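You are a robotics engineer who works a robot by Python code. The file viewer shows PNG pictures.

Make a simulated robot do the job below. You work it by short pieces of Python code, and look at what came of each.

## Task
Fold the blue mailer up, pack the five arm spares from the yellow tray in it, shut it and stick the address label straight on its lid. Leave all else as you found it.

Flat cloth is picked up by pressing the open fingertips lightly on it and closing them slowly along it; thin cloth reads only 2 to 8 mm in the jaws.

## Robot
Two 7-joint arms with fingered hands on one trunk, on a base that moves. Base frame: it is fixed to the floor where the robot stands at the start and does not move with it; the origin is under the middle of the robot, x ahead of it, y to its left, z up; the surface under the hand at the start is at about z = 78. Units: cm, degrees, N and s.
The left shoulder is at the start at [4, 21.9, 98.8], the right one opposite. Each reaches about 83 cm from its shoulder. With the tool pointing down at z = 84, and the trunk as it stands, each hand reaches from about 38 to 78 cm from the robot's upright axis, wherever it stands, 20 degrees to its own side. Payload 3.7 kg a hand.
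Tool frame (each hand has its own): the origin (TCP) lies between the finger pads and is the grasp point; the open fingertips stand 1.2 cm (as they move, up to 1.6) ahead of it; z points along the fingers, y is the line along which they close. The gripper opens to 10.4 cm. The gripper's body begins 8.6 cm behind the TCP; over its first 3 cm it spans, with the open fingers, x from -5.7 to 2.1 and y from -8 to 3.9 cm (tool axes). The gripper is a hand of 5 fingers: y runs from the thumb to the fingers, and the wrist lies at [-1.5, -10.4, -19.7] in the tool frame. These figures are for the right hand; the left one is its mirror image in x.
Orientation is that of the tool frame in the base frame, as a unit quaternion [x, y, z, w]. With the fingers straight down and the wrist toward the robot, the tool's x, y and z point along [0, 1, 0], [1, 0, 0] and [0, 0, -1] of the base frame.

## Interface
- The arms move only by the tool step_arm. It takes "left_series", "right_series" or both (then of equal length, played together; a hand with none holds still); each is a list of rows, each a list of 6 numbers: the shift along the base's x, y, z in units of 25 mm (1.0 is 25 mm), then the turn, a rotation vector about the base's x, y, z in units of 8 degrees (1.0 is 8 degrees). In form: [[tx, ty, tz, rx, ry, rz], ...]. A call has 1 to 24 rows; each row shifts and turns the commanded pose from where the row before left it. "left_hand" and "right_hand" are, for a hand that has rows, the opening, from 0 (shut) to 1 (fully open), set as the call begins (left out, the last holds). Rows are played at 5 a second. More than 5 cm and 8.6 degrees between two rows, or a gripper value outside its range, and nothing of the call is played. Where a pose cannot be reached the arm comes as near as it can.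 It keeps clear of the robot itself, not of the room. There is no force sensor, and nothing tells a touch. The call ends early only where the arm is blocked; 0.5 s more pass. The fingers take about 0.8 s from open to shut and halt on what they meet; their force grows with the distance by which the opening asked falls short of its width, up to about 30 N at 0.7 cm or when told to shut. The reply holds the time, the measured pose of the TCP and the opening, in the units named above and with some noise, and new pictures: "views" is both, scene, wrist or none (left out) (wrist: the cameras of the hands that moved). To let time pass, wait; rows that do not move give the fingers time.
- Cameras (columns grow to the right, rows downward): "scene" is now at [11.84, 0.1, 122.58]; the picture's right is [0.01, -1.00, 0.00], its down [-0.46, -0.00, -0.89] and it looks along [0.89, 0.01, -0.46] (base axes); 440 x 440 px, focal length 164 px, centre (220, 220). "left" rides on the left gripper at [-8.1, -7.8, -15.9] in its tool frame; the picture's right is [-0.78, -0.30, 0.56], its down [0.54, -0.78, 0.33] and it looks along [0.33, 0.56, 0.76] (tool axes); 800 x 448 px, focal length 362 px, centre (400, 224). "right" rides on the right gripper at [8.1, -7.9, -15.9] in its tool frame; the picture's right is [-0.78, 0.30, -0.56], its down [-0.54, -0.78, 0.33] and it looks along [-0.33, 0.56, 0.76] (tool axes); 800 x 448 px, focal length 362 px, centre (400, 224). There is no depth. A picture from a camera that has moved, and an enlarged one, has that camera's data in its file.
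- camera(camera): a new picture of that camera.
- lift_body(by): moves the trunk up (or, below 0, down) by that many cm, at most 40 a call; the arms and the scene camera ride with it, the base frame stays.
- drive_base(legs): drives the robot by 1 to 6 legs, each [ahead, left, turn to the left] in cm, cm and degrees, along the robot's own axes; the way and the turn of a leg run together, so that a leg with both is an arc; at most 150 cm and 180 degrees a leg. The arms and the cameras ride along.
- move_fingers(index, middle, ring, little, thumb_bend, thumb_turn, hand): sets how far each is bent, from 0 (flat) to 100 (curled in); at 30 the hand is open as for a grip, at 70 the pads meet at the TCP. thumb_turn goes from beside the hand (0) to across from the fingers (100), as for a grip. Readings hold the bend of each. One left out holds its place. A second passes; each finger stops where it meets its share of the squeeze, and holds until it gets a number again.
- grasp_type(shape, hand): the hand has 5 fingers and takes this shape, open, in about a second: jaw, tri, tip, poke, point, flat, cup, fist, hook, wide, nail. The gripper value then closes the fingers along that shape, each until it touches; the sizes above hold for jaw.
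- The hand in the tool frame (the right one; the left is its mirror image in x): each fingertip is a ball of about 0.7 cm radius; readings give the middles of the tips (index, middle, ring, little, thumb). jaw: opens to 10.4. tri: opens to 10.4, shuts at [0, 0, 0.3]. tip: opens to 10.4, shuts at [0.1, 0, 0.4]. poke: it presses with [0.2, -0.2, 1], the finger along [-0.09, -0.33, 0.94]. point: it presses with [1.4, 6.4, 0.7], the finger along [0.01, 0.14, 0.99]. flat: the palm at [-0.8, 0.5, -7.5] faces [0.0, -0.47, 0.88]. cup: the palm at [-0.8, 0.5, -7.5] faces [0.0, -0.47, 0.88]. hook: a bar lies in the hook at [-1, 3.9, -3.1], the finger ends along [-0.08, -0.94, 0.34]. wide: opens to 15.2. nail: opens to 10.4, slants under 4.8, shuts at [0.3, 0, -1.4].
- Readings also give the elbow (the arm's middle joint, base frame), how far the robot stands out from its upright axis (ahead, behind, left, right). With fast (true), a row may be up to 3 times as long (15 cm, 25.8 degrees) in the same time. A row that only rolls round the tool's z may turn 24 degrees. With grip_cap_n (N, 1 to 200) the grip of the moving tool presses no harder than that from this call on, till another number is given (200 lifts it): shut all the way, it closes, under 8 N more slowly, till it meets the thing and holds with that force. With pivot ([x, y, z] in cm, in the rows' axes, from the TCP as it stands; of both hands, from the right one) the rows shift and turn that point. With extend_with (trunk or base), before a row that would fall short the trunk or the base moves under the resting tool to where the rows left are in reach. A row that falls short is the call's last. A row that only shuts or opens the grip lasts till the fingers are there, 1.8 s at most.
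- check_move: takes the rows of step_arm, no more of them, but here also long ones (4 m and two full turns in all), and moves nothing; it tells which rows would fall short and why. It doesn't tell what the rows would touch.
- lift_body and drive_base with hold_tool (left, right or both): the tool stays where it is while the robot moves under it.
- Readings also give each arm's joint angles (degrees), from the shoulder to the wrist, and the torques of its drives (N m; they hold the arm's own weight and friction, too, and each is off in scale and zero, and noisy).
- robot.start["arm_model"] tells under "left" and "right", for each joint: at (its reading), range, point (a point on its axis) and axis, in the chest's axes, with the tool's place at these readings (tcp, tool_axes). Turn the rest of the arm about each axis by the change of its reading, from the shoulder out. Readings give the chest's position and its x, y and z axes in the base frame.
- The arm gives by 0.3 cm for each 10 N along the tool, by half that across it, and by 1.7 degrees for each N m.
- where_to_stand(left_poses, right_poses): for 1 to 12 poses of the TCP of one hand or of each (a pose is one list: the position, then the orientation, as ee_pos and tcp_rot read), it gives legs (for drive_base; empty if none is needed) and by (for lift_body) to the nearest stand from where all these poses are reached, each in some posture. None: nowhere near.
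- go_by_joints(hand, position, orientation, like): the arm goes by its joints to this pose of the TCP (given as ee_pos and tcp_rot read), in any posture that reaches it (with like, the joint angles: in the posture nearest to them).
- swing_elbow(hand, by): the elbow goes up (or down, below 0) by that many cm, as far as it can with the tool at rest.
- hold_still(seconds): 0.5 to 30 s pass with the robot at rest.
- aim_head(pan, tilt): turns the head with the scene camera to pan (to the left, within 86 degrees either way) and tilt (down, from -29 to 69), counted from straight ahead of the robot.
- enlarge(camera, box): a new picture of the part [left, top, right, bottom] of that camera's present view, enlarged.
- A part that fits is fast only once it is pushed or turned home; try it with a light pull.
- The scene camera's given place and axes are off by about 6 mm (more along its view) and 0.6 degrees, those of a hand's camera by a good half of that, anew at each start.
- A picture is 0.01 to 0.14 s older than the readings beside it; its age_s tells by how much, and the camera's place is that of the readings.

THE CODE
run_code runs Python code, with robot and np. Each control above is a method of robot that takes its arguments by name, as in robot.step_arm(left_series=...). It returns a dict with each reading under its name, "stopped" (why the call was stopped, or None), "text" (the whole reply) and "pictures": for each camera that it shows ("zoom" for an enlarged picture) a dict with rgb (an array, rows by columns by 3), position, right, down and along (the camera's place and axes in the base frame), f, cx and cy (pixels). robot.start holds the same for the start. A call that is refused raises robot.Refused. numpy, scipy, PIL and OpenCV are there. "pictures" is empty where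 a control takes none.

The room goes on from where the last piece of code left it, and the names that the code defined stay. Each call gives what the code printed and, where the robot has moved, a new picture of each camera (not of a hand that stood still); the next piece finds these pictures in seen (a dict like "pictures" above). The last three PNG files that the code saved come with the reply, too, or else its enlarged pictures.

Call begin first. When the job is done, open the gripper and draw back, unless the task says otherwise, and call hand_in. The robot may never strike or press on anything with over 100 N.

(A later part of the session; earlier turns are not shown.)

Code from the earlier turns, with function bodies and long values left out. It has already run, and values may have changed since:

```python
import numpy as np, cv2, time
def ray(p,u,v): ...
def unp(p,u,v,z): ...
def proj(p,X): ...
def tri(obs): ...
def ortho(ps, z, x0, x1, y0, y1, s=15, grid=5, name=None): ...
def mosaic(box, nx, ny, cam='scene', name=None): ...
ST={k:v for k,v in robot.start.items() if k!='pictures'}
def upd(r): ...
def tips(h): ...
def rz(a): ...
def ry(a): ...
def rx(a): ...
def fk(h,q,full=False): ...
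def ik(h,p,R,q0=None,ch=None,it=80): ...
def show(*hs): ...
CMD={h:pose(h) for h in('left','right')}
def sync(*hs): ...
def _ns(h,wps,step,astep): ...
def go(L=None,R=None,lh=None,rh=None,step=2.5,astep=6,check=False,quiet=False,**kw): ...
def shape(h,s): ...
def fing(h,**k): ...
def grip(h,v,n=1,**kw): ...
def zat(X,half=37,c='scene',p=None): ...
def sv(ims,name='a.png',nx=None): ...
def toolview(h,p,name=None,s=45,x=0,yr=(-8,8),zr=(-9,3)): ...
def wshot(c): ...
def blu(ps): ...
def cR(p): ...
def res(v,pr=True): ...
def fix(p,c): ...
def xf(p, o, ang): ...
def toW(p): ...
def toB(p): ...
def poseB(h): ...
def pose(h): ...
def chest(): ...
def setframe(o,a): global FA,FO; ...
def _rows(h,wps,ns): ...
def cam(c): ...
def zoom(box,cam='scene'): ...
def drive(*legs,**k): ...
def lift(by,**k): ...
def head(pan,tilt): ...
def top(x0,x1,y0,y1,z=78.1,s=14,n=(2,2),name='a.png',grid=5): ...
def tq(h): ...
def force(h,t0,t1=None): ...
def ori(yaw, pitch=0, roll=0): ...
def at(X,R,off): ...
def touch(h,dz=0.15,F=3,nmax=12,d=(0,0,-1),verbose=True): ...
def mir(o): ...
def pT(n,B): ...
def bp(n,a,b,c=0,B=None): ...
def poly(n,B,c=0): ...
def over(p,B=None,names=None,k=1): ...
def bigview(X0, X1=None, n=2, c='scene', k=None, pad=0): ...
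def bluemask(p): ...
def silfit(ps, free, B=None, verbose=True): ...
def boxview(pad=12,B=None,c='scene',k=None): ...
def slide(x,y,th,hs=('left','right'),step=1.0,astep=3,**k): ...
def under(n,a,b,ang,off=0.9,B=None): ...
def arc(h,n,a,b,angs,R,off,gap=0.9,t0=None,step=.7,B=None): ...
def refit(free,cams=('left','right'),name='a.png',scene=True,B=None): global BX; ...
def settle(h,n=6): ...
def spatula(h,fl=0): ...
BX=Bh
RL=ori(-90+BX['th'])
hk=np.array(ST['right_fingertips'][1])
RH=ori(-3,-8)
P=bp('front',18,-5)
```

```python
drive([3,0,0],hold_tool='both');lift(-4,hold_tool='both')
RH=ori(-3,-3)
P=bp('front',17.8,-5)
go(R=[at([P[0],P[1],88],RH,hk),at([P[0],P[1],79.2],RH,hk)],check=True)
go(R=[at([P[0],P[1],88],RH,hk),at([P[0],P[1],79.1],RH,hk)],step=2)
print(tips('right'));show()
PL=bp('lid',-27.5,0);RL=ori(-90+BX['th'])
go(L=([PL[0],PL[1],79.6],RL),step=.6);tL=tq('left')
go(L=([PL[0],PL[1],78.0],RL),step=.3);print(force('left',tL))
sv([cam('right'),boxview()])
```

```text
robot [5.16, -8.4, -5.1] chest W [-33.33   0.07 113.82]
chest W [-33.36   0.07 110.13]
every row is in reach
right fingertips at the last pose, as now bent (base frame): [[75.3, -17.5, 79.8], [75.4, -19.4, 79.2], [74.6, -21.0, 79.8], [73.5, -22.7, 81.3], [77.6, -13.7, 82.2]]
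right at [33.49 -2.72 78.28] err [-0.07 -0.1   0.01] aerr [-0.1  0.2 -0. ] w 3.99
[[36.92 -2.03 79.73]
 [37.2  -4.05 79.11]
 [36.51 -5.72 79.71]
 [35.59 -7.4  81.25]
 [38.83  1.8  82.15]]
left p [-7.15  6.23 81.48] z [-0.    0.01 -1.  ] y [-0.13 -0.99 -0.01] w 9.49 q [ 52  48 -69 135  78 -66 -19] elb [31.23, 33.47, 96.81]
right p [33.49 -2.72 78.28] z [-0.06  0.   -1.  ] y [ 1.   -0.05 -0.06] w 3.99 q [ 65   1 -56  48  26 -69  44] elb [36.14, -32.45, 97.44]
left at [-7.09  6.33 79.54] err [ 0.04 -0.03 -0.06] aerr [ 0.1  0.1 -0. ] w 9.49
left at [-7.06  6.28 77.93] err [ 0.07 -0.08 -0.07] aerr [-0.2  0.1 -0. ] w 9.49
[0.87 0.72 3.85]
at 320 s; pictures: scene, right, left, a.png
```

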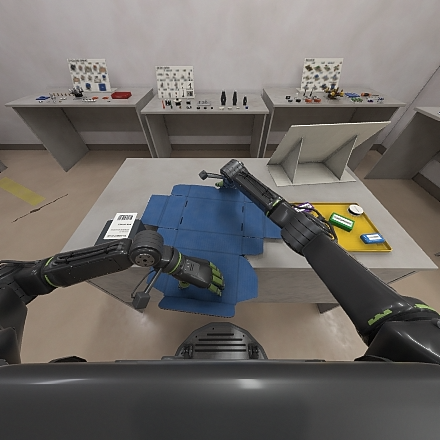

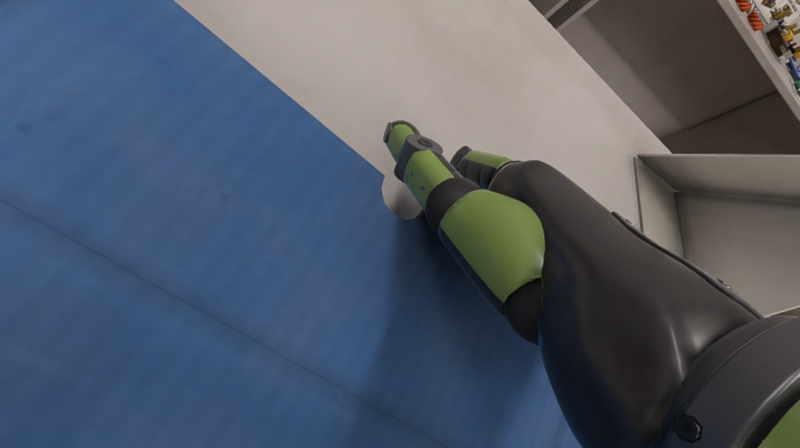

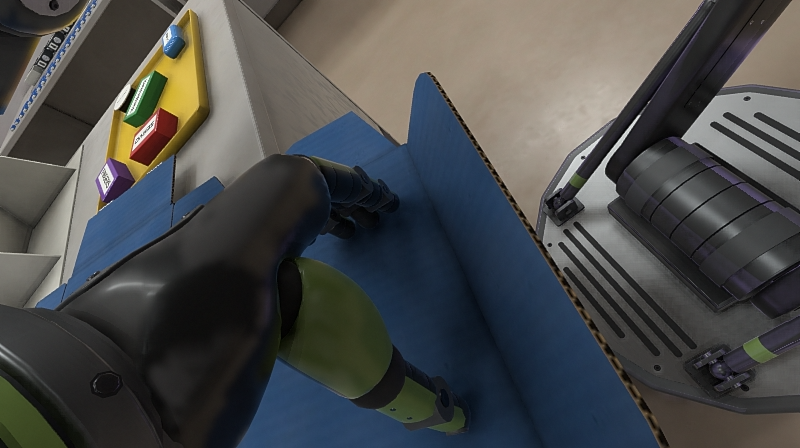

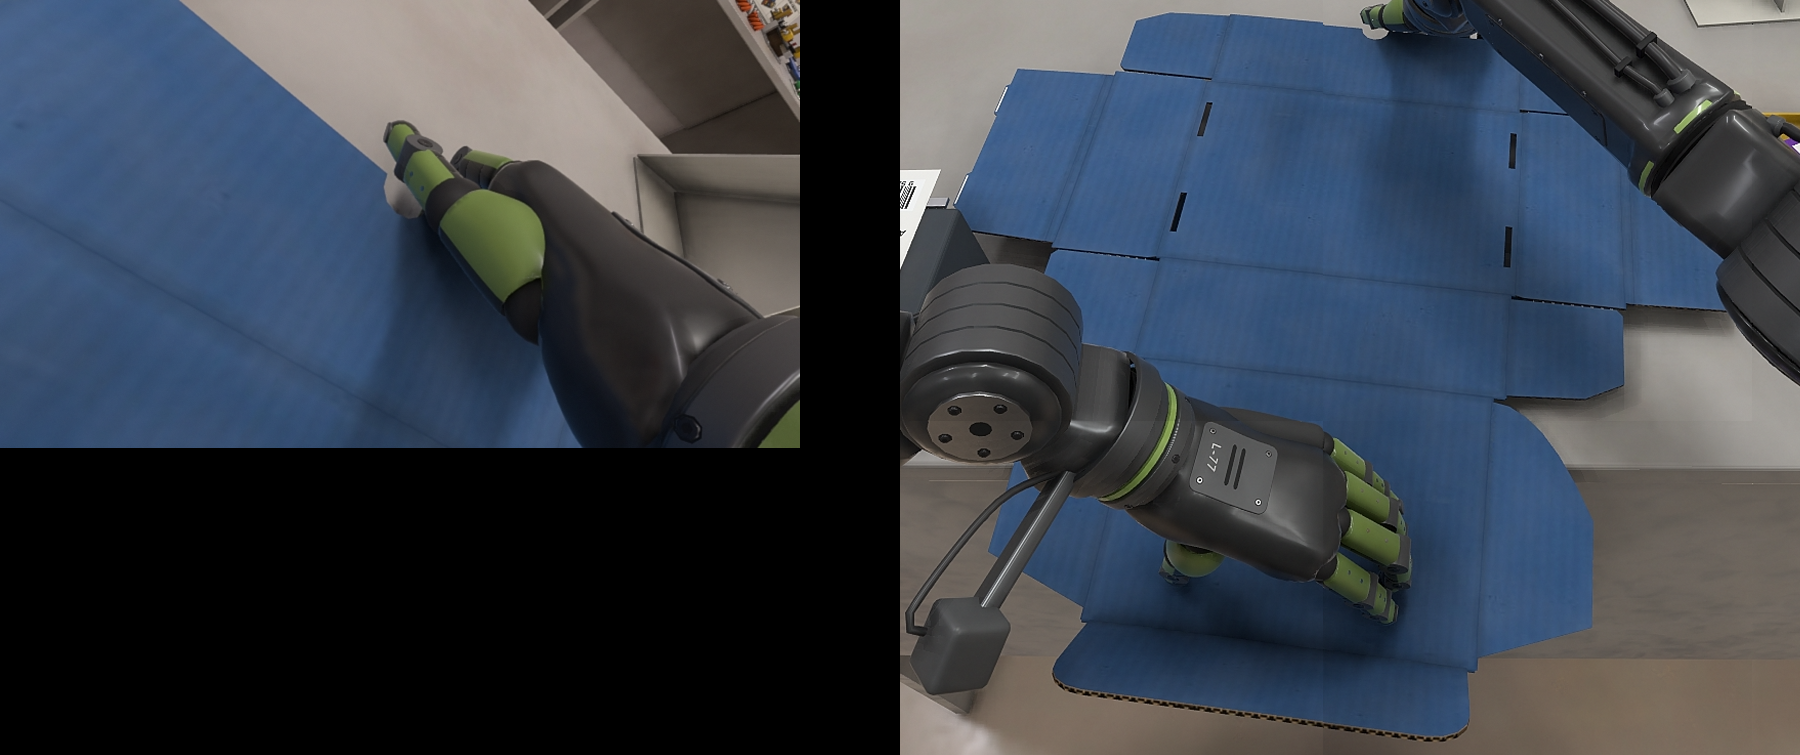

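```python
Bt=silfit([cam('right'),bigview([[0,35,78],[42,-30,82],[42,30,82]],pad=5)],['x','y','th','z','py'],dict(BX,py=-6,z=80))
print([bp('front',15.25,b,0,Bt) for b in(-8,0,8)])
fing('right',little=45);settle('right');print(tips('right'))
sv([over(cam('right'),Bt)])
```

```text
{'x': 19.92, 'y': 3.28, 'th': -6.74, 'z': 81.18, 'py': -8.68}
[array([33.95, -6.43, 83.48]), array([34.89,  1.51, 83.48]), array([35.83,  9.46, 83.48])]
right [59.0, 53.0, 58.0, 72.0, 73.0, 13.0] [[0.87, 3.3, -1.64], [-1.13, 3.72, -1.03], [-2.84, 3.09, -1.6], [-4.44, 1.0, -2.13], [4.79, 4.87, -4.16]]
[[36.85 -2.05 79.75]
 [37.13 -4.07 79.13]
 [36.45 -5.75 79.73]
 [37.4  -7.76 79.25]
 [38.77  1.78 82.17]]
at 334 s; pictures: scene, right, a.png
```

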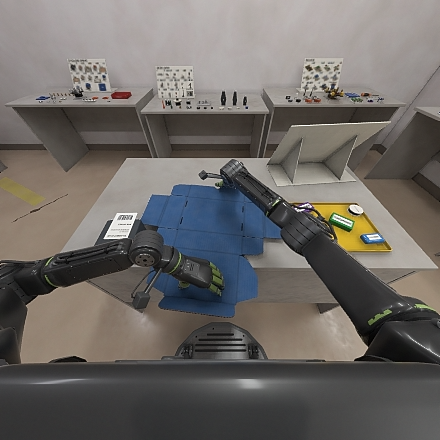

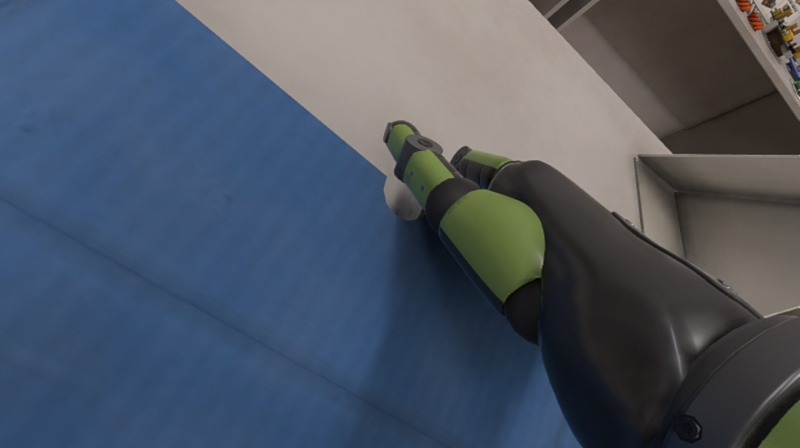

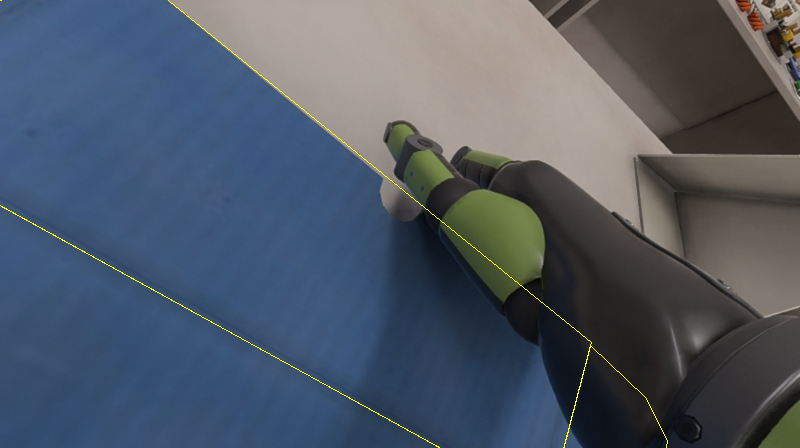

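```python
go(L=(CMD['left'][0]+[0,0,.55],None),step=.3)
BX.update(x=20.1,y=3.25,th=-6.75)
RH=ori(-6,-3)
P=bp('front',13.7,-5);go(R=at([P[0],P[1],79.1],RH,hk),step=.8)
go(L=(CMD['left'][0]+[0,0,1.8],None),step=.3)
go(L=(CMD['left'][0]+[3,0,10],None))
shape('left','tri');grip('left',.25)
PL=bp('base',-1,6.5)
go(L=[([PL[0],PL[1],92],ori(-85)),([PL[0],PL[1],82],ori(-85))])
tL=tq('left')
go(L=([PL[0],PL[1],78.3],None),step=.6);print('FL',force('left',tL))
ps=refit(['x','y','th','front'],cams=('right','left'),B=dict(BX,front=15))
```

```text
left at [-7.12  6.39 78.6 ] err [0.01 0.03 0.05] aerr [-0.3  0.1 -0.2] w 9.5
right at [29.56 -1.91 78.27] err [ 0.07 -0.1   0.  ] aerr [-0.2  0.  -0. ] w 3.55
left at [-6.98  6.2  80.22] err [ 0.14 -0.16 -0.13] aerr [-0.1  0.1 -0. ] w 9.48
left at [-4.04  6.32 90.1 ] err [ 0.09 -0.04 -0.25] aerr [-0.1  0.1 -0. ] w 9.48
left tri [31.0, 30.0, 92.0, 91.0, 35.0, 98.0] [[-0.82, 5.94, 0.24], [0.87, 5.92, 0.34], [2.48, -0.85, -4.97], [3.65, -0.87, -5.39], [0.04, -6.03, 0.05]]
left w 2.77 [61.0, 60.0, 95.0, 96.0, 59.0, 100.0] [[-0.94, 1.88, 0.45], [0.95, 1.91, 0.43], [2.47, -0.68, -5.65], [3.61, -0.8, -6.2], [0.09, -2.06, 0.24]]
left at [20.    9.79 81.72] err [ 0.13 -0.04 -0.28] aerr [-0.2  0.1 -0.3] w 2.8
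left at [20.13  9.64 79.55] err [ 0.26 -0.19  1.25] aerr [-0.1 -0.2 -0.1] w 2.67
FL [-2.    2.47 21.05]
{'x': 18.04, 'y': 3.44, 'th': -8.8, 'front': 13.83}
at 351 s; pictures: scene, right, left, a.png
```

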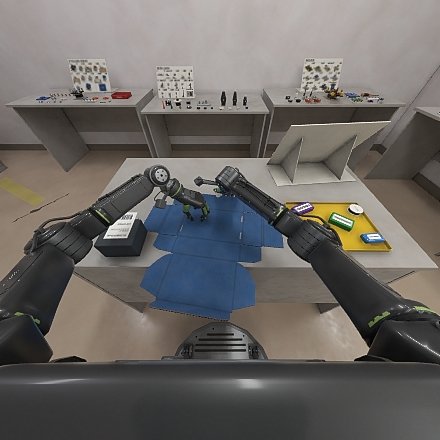

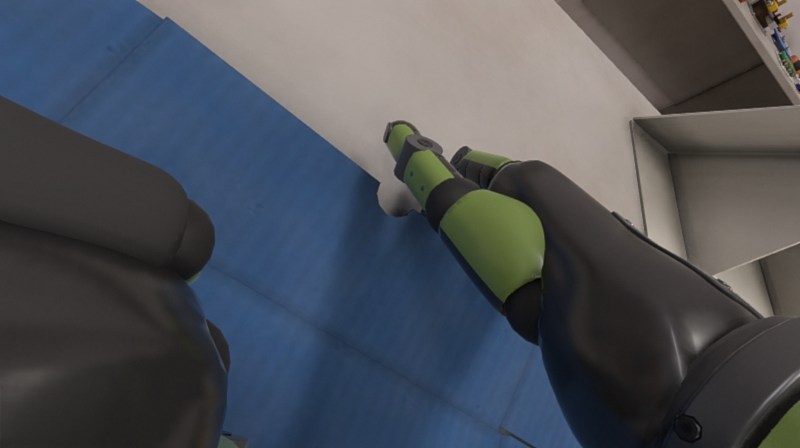

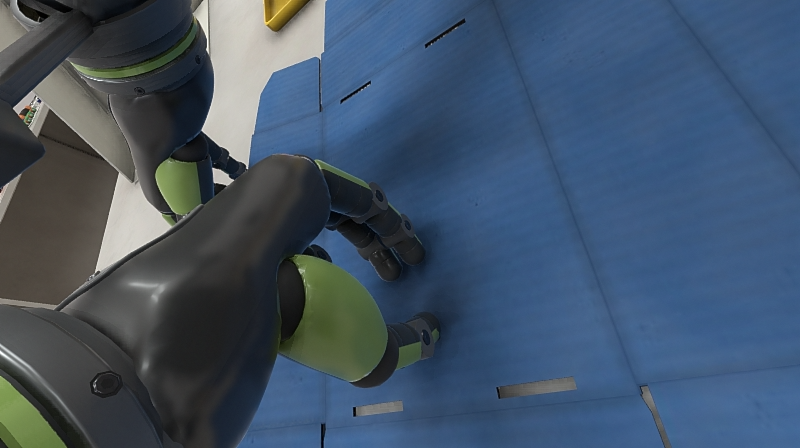

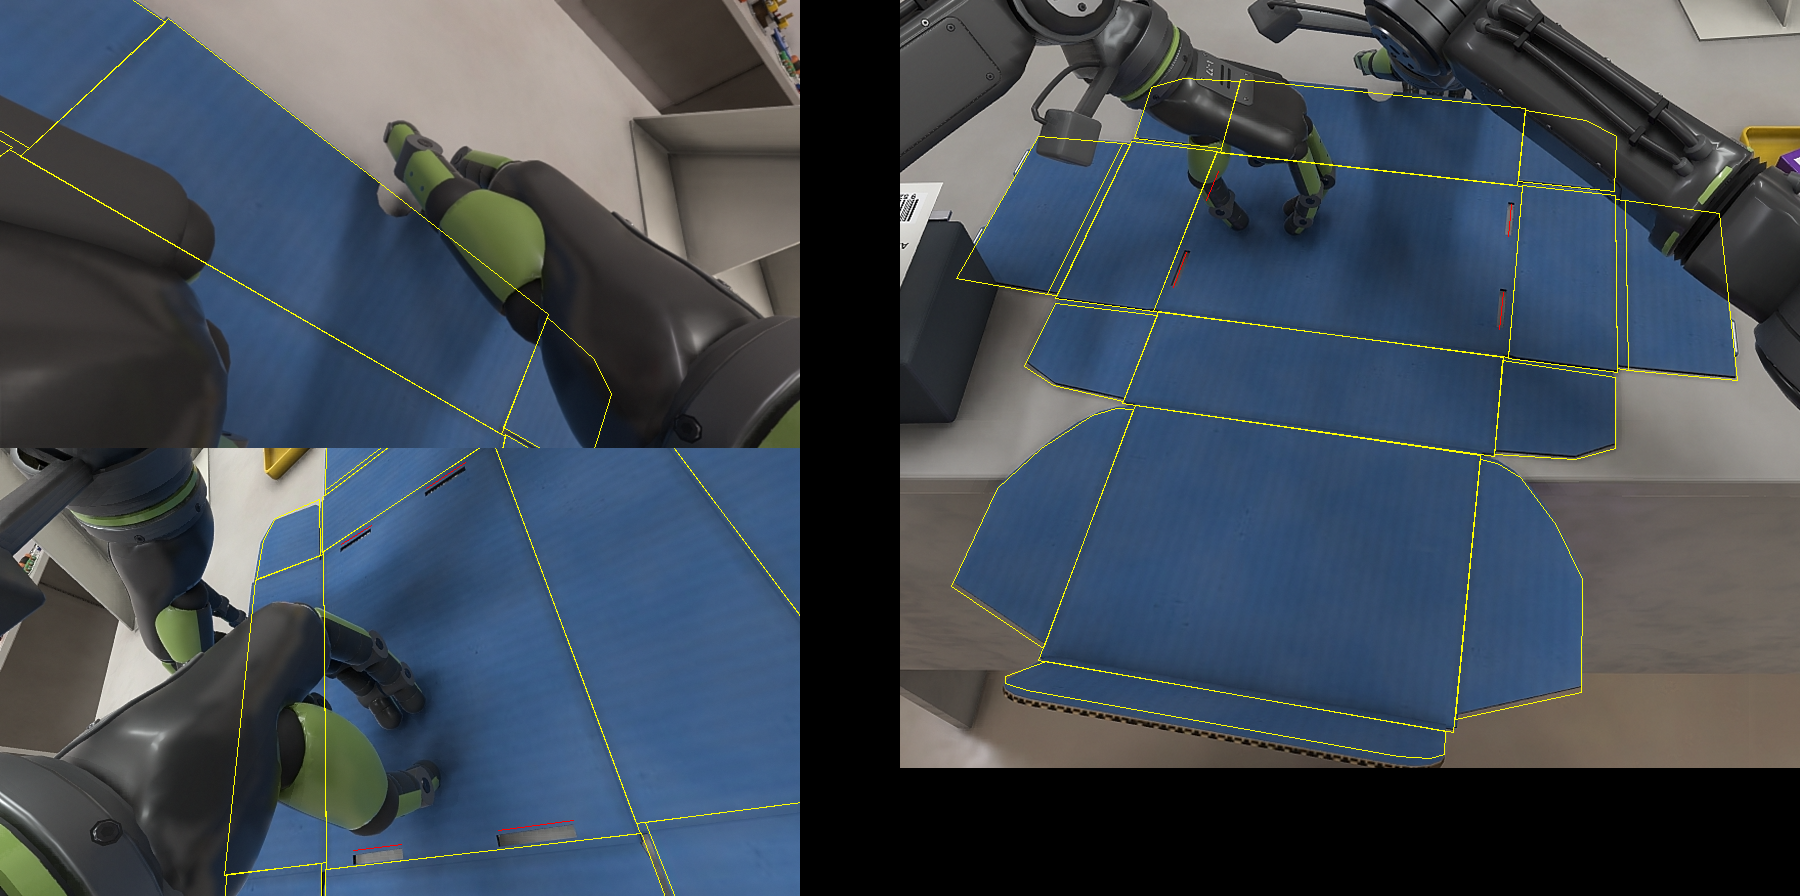

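```python
print(tips('right'),[bp('front',15.25,b) for b in(-3,-5,-7)])
X=bp('front',15.25,-5)
sv([zat(X,14),zat(X,60,'left'),zat(X,70,'right')],nx=3)
```

```text
[[32.85 -1.23 79.46]
 [33.03 -3.26 78.84]
 [32.31 -4.9  79.36]
 [32.92 -6.96 78.98]
 [34.96  2.5  81.88]] [array([32.44, -1.83, 79.9 ]), array([32.14, -3.8 , 79.9 ]), array([31.83, -5.78, 79.9 ])]
at 351 s; pictures: none, as the robot has not moved
```

```python
sv([zat(X,14)],'a.png');sv([zat(X,60,'left')],'b.png');sv([zat(X,70,'right')],'c.png')
```

```text
at 351 s; pictures: a.png, b.png, c.png
```

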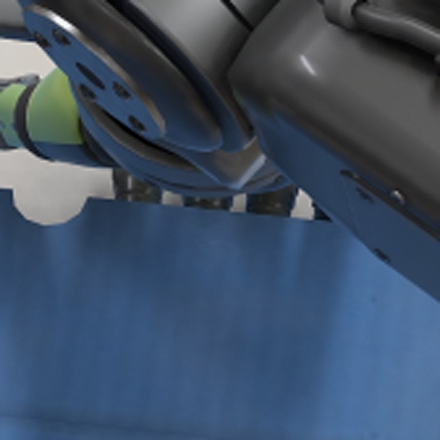

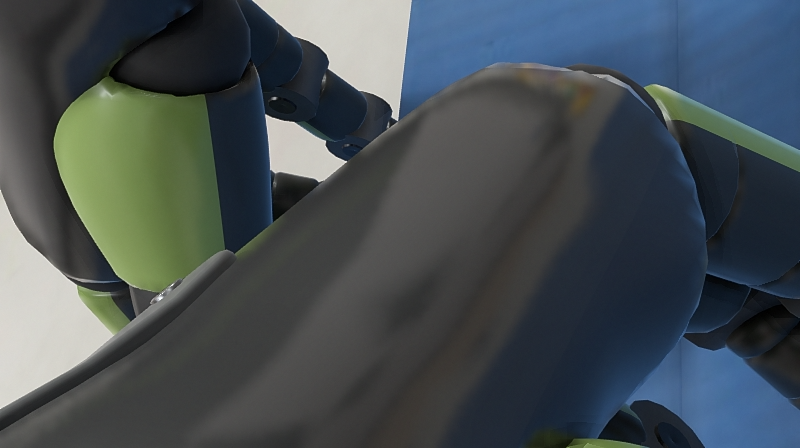

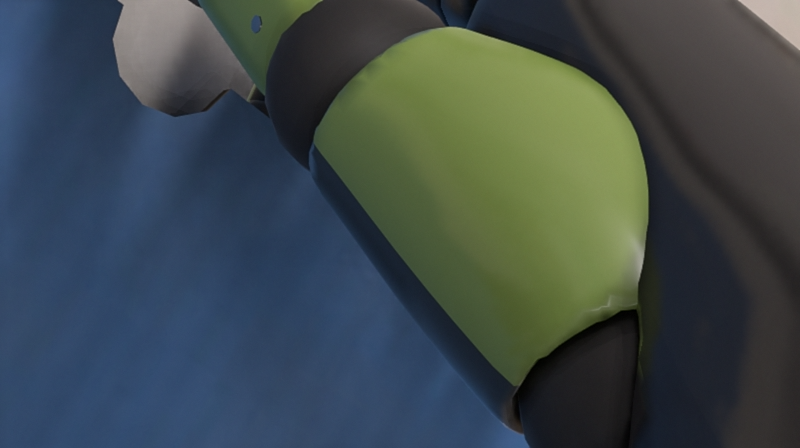

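```python
t0=tq('right');na=rz(BX['th'])@[1,0,0]
for i in range(5):
    go(R=(CMD['right'][0]-na*.4+[0,0,.03],None),quiet=True);f=force('right',t0);print(f,pose('right')[0]-CMD['right'][0],tips('right')[2])
    if f@na>9:break
ps=refit(['x','y','th','front'],cams=('right','left'),scene=False,B=dict(BX,front=18))
print([bp('front',15.25,b) for b in(-3,-5,-7)],tips('right'))
```

```text
[ 4.44 -0.21  0.3 ] [ 0.11 -0.14 -0.13] [32.14 -5.01 79.6 ]
[ 4.73 -0.42  1.14] [ 0.01 -0.09 -0.17] [31.64 -4.89 79.6 ]
[ 7.56 -4.26  3.62] [ 0.06 -0.36  0.12] [31.31 -5.08 79.93]
[ 4.6  -2.16  1.86] [ 0.07 -0.08 -0.09] [30.88 -4.86 79.7 ]
[ 6.55 -1.97  2.61] [ 0.15 -0.08  0.08] [30.57 -4.8  79.9 ]
{'x': 17.62, 'y': 3.57, 'th': -10.72, 'front': 22.24}
[array([31.51, -2.11, 80.91]), array([31.14, -4.08, 80.91]), array([30.77, -6.04, 80.91])] [[31.25 -1.16 79.9 ]
 [31.29 -3.11 79.34]
 [30.57 -4.8  79.9 ]
 [32.08 -7.05 79.79]
 [33.23  2.66 82.37]]
at 355 s; pictures: scene, right, a.png
```

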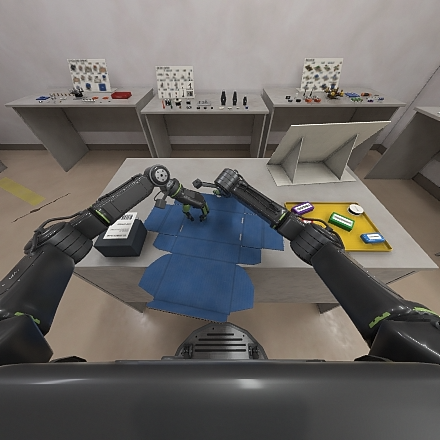

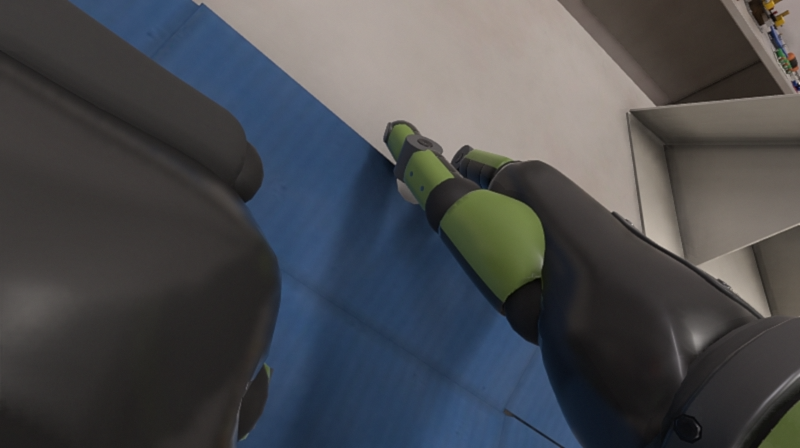

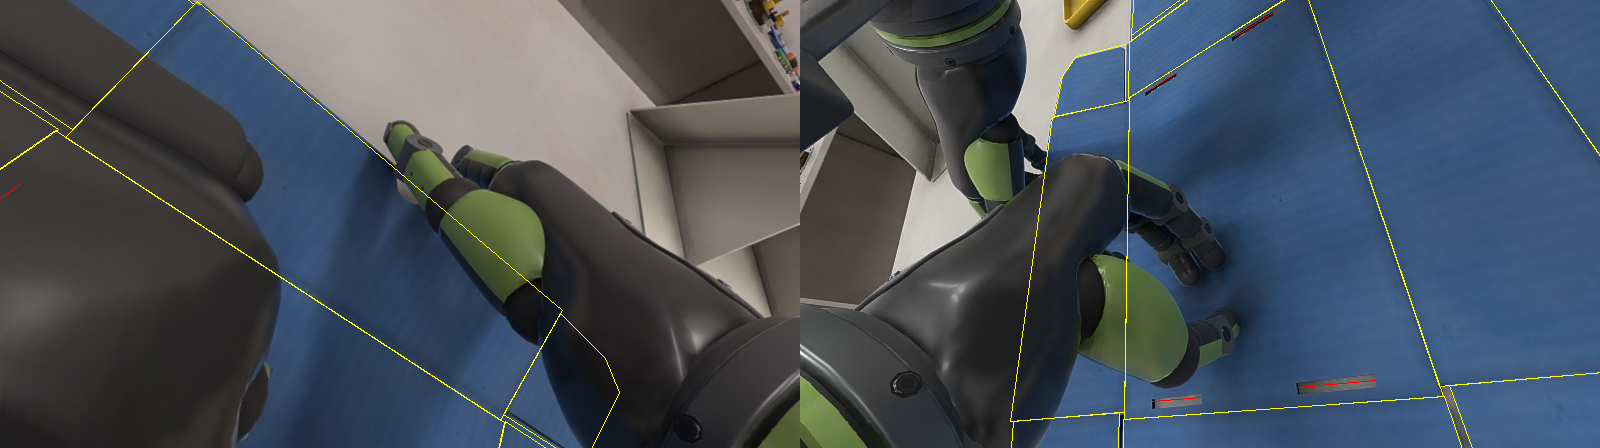

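```python
rg=np.array(ST['right_fingertips'][2]);hk=np.array([-1.0,3.3,-1.45])
RH=ori(-9,-3)
for ang,a in((28,14.6),(36,14.4),(44,14.2),(52,14.0)):
    arc('right','front',a,-5,[ang],RH,hk,t0=t0,gap=.9)
ps=refit(['x','y','th','front'],cams=('right','left'),scene=False,B=dict(BX,front=48))
print([bp('front',15.25,b) for b in(-3,-5,-7)],tips('right'))
```

```text
28 F [ 1.31  2.53 -0.5 ] err [-0.13  0.1  -0.2 ]
36 F [ 2.47  2.32 -1.31] err [ 0.01 -0.03 -0.17]
44 F [3.22 1.27 1.12] err [-0.09 -0.09 -0.03]
52 F [ 5.11  0.45 -0.13] err [-0.01 -0.   -0.09]
{'x': 17.33, 'y': 3.53, 'th': -12.35, 'front': 52.1}
[array([28.83, -2.06, 83.91]), array([28.41, -4.01, 83.91]), array([27.98, -5.97, 83.91])] [[29.25 -1.85 82.4 ]
 [29.23 -3.82 81.83]
 [28.62 -5.64 82.31]
 [29.76 -7.67 82.25]
 [31.44  1.84 84.86]]
at 358 s; pictures: scene, right, a.png
```

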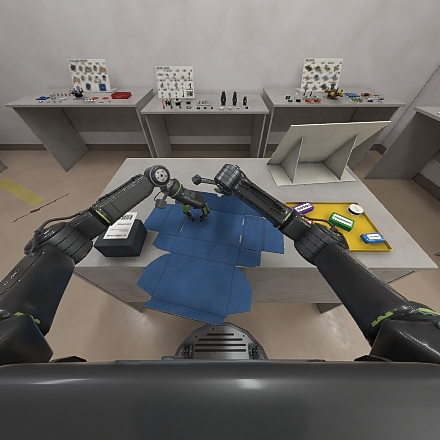

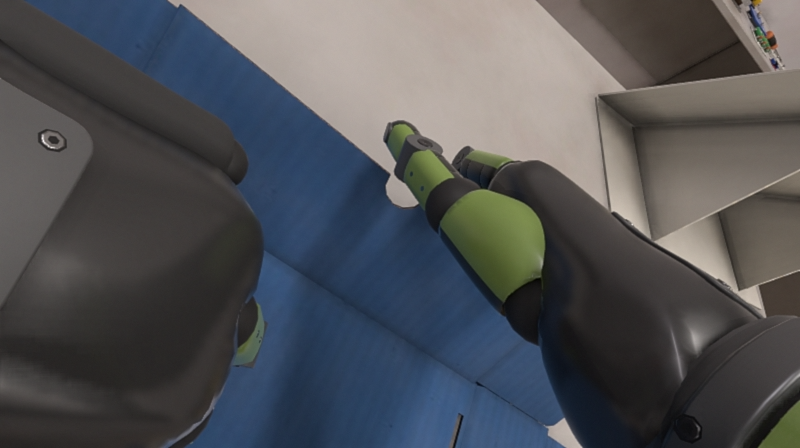

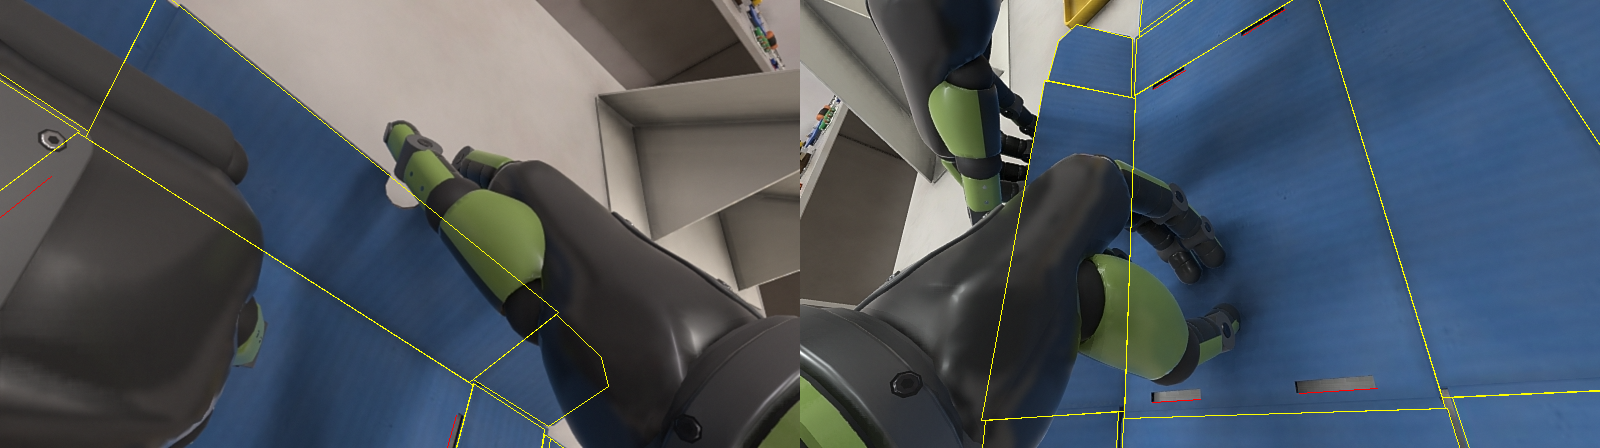

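```python
RH=ori(-11,-3)
arc('right','front',14.0,-5,[40,27],RH,hk,t0=t0,gap=1.0)
go(L=(CMD['left'][0]+[0,0,4],None))
shape('left','jaw');grip('left',1,n=3);settle('left')
PL=bp('base',-3,8);RL=ori(-90+BX['th'],-1.5)
go(L=([PL[0],PL[1],81],RL));tL=tq('left')
go(L=([PL[0],PL[1],77.9],None),step=.6);print('FL',force('left',tL),tips('left'))
BX=silfit([cam('right'),cam('left')],['x','y','th','front'],dict(BX,front=31))
t0=tq('right')
arc('right','front',14.0,-5,[40,50,60,70,80,90,100],RH,hk,t0=t0,gap=.9)
ps=refit(['x','y','th','front'],cams=('right','left'),scene=True,B=dict(BX,front=95))
print('FL',force('left',tL))
```

```text
40 F [3.87 1.47 5.88] err [0.21 0.14 0.18]
27 F [ 6.37 -0.18  7.58] err [ 0.33 -0.06  0.3 ]
left at [19.9   9.78 82.07] err [ 0.03 -0.05 -0.23] aerr [-0.1 -0.  -0.2] w 2.63
left jaw [31.0, 32.0, 36.0, 41.0, 34.0, 98.0] [[-0.63, 5.81, 0.3], [1.11, 5.72, 0.4], [2.88, 5.05, 0.18], [4.37, 4.83, -1.37], [-0.03, -5.87, 0.19]]
left w 9.6 [31.0, 30.0, 30.0, 30.0, 34.0, 97.0] [[-0.6, 5.9, 0.37], [1.14, 5.83, 0.34], [2.73, 5.97, -0.03], [4.31, 5.77, -1.83], [0.01, -5.92, 0.17]]
left at [16.01 12.08 80.76] err [-0.1   0.09 -0.24] aerr [-0.3 -0.6 -0.2] w 9.6
left at [16.38 11.78 79.12] err [ 0.27 -0.2   1.22] aerr [-2.8 -0.5  0. ] w 9.44
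FL [-2.05  3.86 26.89] [[14.54  6.14 78.85]
 [16.15  5.8  78.97]
 [17.78  5.37 79.32]
 [19.34  5.27 81.14]
 [17.67 17.56 78.97]]
{'x': 16.45, 'y': 3.67, 'th': -14.29, 'front': 21.29}
40 F [ 5.75  1.94 -1.45] err [0.13 0.18 0.21]
50 F [ 3.72  2.02 -0.5 ] err [ 0.04  0.01 -0.08]
60 F [ 3.42  1.89 -1.94] err [-0.01  0.05 -0.06]
70 F [ 3.69  1.52 -2.57] err [-0.14 -0.09 -0.06]
80 F [ 3.12 -0.26 -1.89] err [-0.06 -0.11 -0.04]
90 F [ 3.36  0.85 -0.29] err [ 0.04 -0.04 -0.15]
100 F [ 3.78 -0.61  0.55] err [ 0.17 -0.11 -0.12]
{'x': 16.48, 'y': 3.45, 'th': -13.97, 'front': 101.21}
FL [-4.17  4.22 28.03]
at 384 s; pictures: scene, right, left, a.png
```

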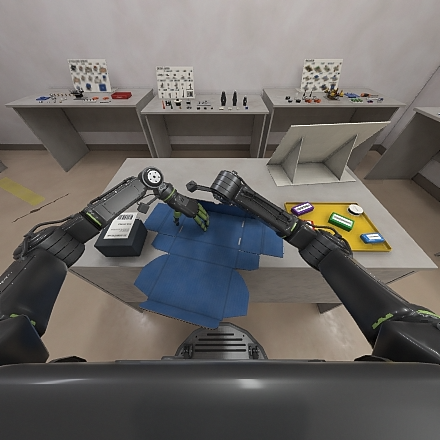

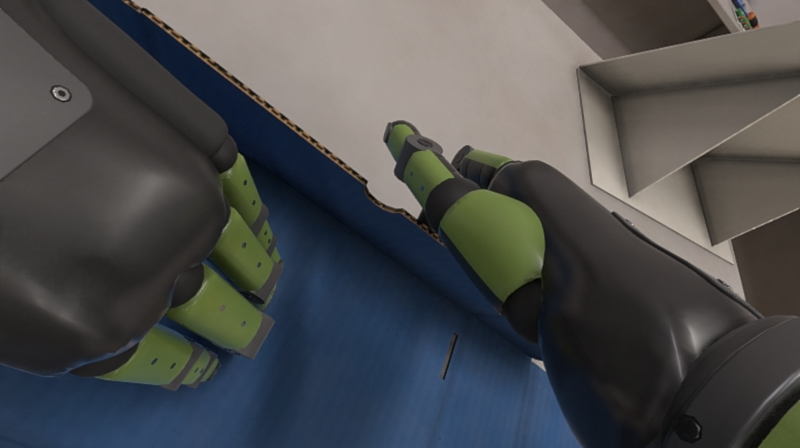

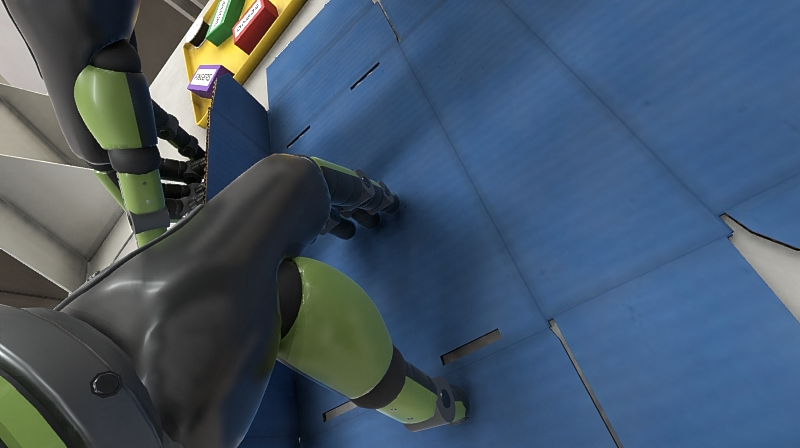

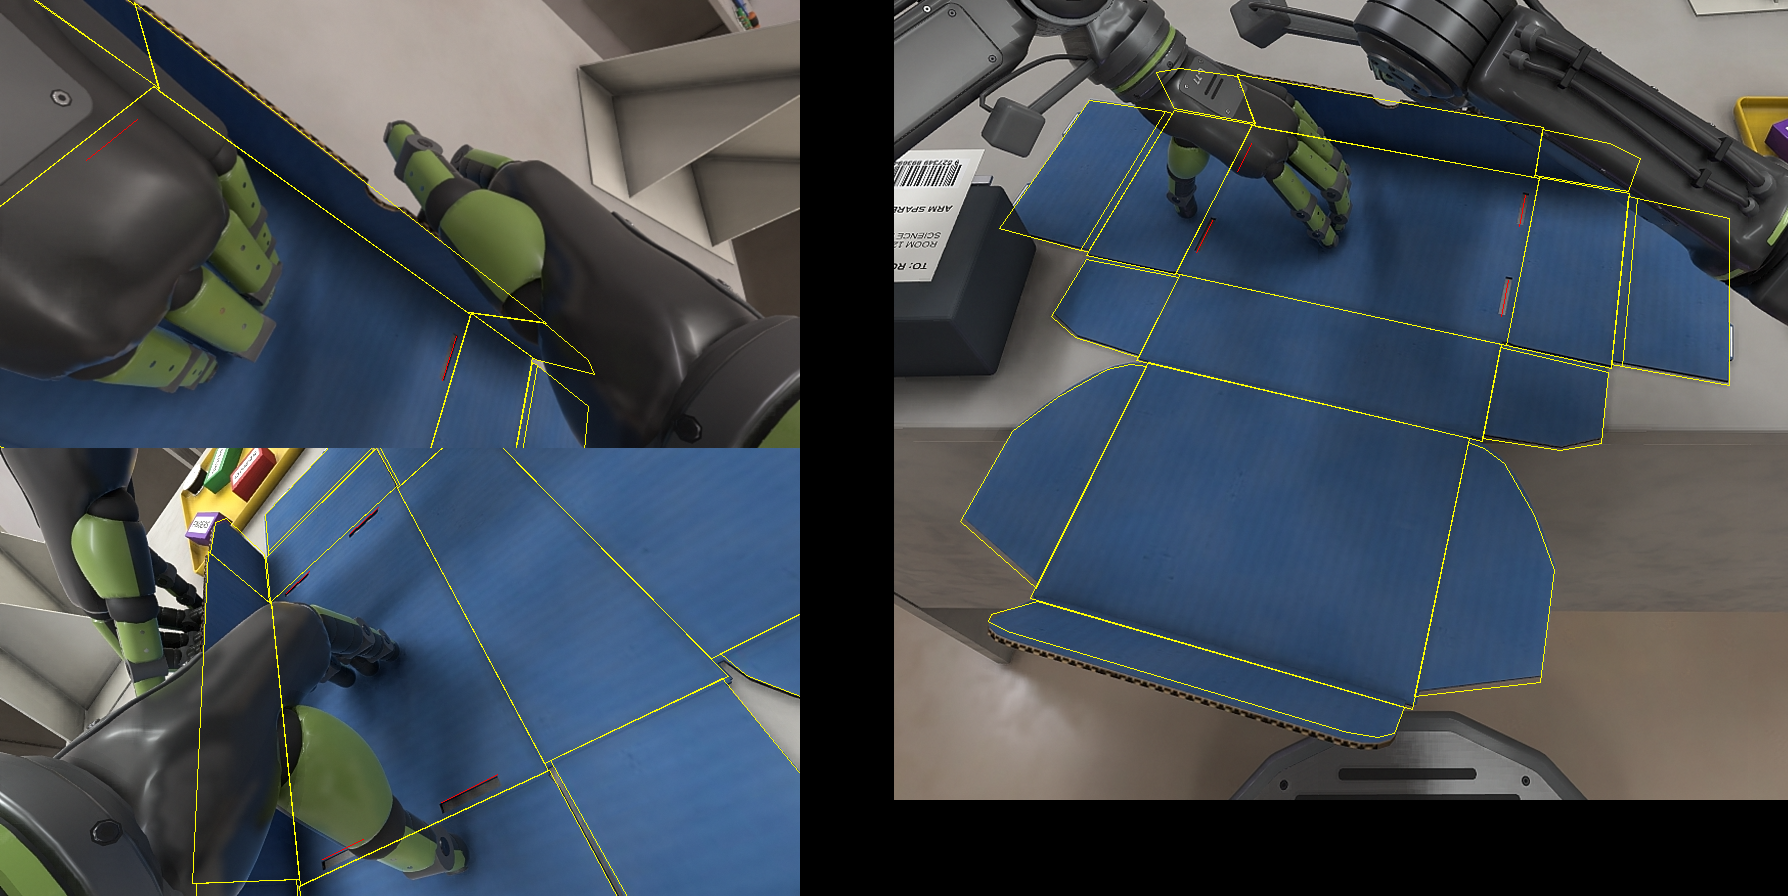

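```python
RH=ori(-13,-3)
arc('right','front',14.0,-5,[85,70,58],RH,hk,gap=1.0)
BX=silfit([cam('right'),cam('left')],['x','y','th','front'],dict(BX,front=68))
go(L=(CMD['left'][0]+[0,0,3],None),step=.7)
PL=bp('base',-6,8);RL=ori(-90+BX['th'],-1.5)
go(L=([PL[0],PL[1],81],RL));tL=tq('left')
go(L=([PL[0],PL[1],78.0],None),step=.6);print('FL',force('left',tL))
t0=tq('right')
arc('right','front',14.0,-5,[70,85,100,110,120,130],RH,hk,t0=t0,gap=.9)
ps=refit(['x','y','th','front'],cams=('right','left'),scene=False,B=dict(BX,front=128))
```

```text
85 F  err [-0.13  0.1  -0.08]
70 F  err [ 0.06  0.17 -0.04]
58 F  err [-0.03 -0.02 -0.11]
{'x': 16.71, 'y': 3.61, 'th': -13.96, 'front': 77.87}
left at [16.22 11.71 80.69] err [ 0.11 -0.28 -0.21] aerr [-0.1 -0.2  0. ] w 9.76
left at [12.88 12.68 80.84] err [ 0.07 -0.14 -0.16] aerr [-0.2 -0.1  0. ] w 9.74
left at [13.08 12.47 79.23] err [ 0.27 -0.35  1.23] aerr [-2.8 -0.5 -0.2] w 9.59
FL [-2.12  3.01 26.13]
70 F [ 0.78  0.47 -0.74] err [ 0.07  0.05 -0.13]
85 F [ 2.22  0.36 -1.67] err [ 0.14  0.08 -0.03]
100 F [ 2.98 -0.29  0.  ] err [ 0.06  0.08 -0.2 ]
110 F [ 3.72 -1.31  0.6 ] err [ 0.24  0.01 -0.14]
120 F [4.39 0.15 2.17] err [ 0.18 -0.07 -0.  ]
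130 F [ 4.64 -0.98  3.71] err [ 0.36 -0.07  0.11]
{'x': 16.69, 'y': 3.5, 'th': -13.88, 'front': 129.41}
at 406 s; pictures: scene, right, left, a.png
```

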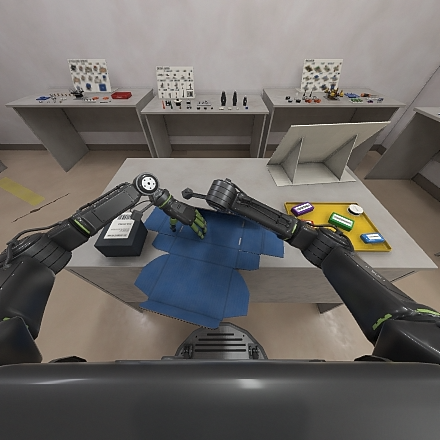

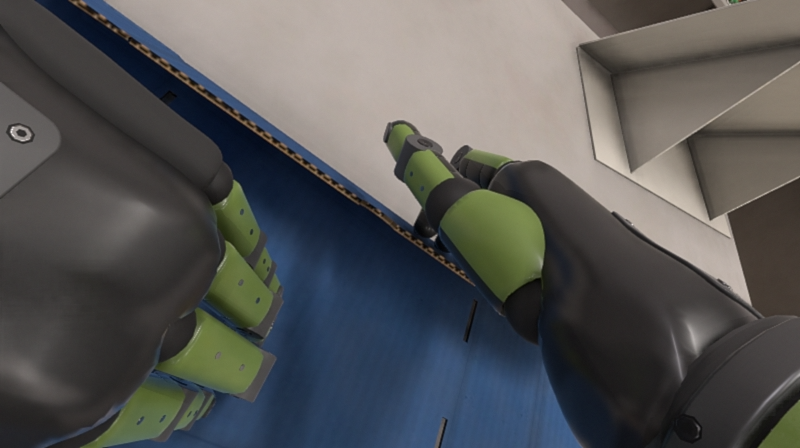

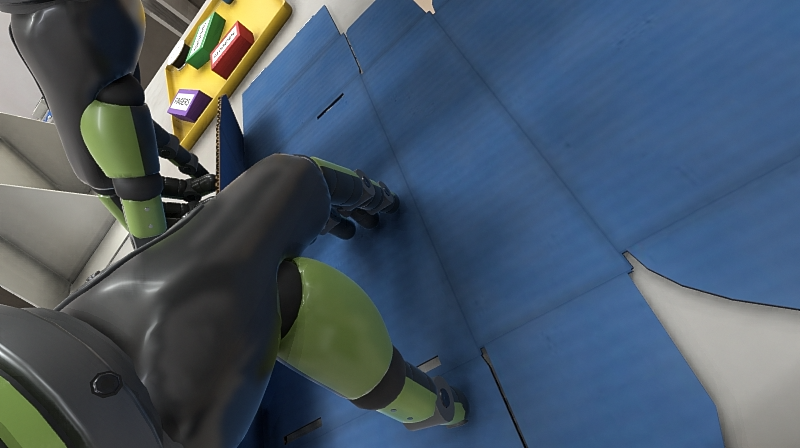

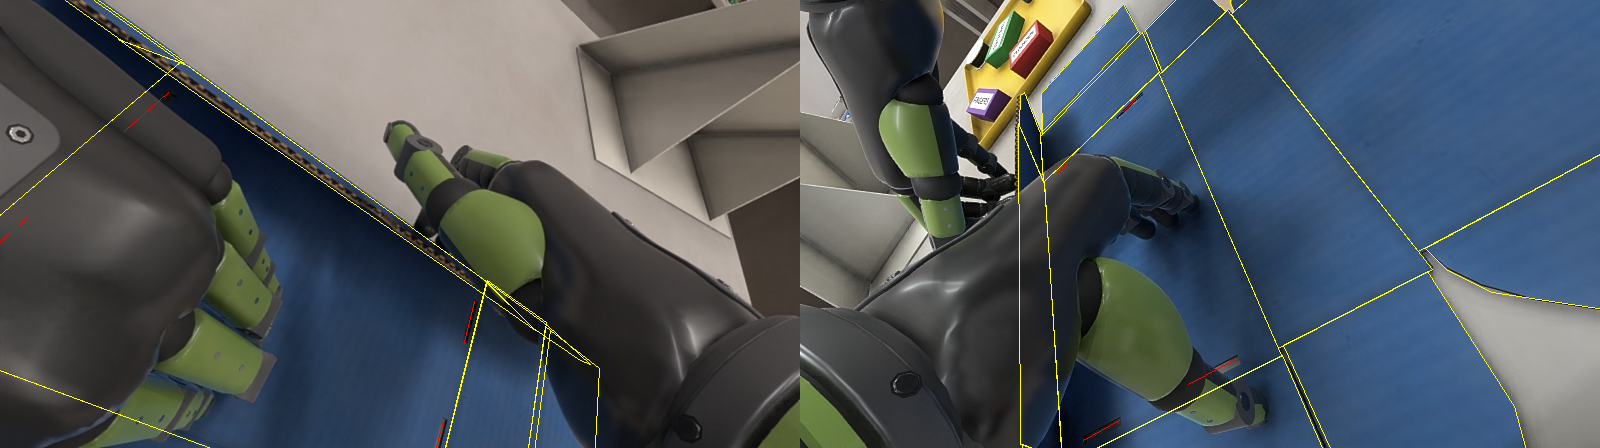

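```python
arc('right','front',14.0,-5,[115,100,85,70],RH,hk,gap=1.0)
go(R=(CMD['right'][0]+[1,0,8],None))
go(R=([14,-16,98],ori(40)))
ps=refit(['x','y','th','front'],cams=('right','left'),scene=True,B=dict(BX,front=98))
```

```text
115 F  err [-0.01  0.21  0.14]
100 F  err [ 0.   -0.06  0.04]
85 F  err [ 0.03 -0.11 -0.02]
70 F  err [ 0.12  0.2  -0.08]
right at [24.12 -2.37 90.15] err [ 0.05 -0.12 -0.07] aerr [-0.3  0.1  0. ] w 3.54
right at [ 13.9  -16.04  97.92] err [-0.1  -0.04 -0.08] aerr [-0.2 -0.2  0. ] w 3.54
{'x': 16.69, 'y': 3.36, 'th': -13.84, 'front': 98.63}
at 423 s; pictures: scene, right, a.png
```

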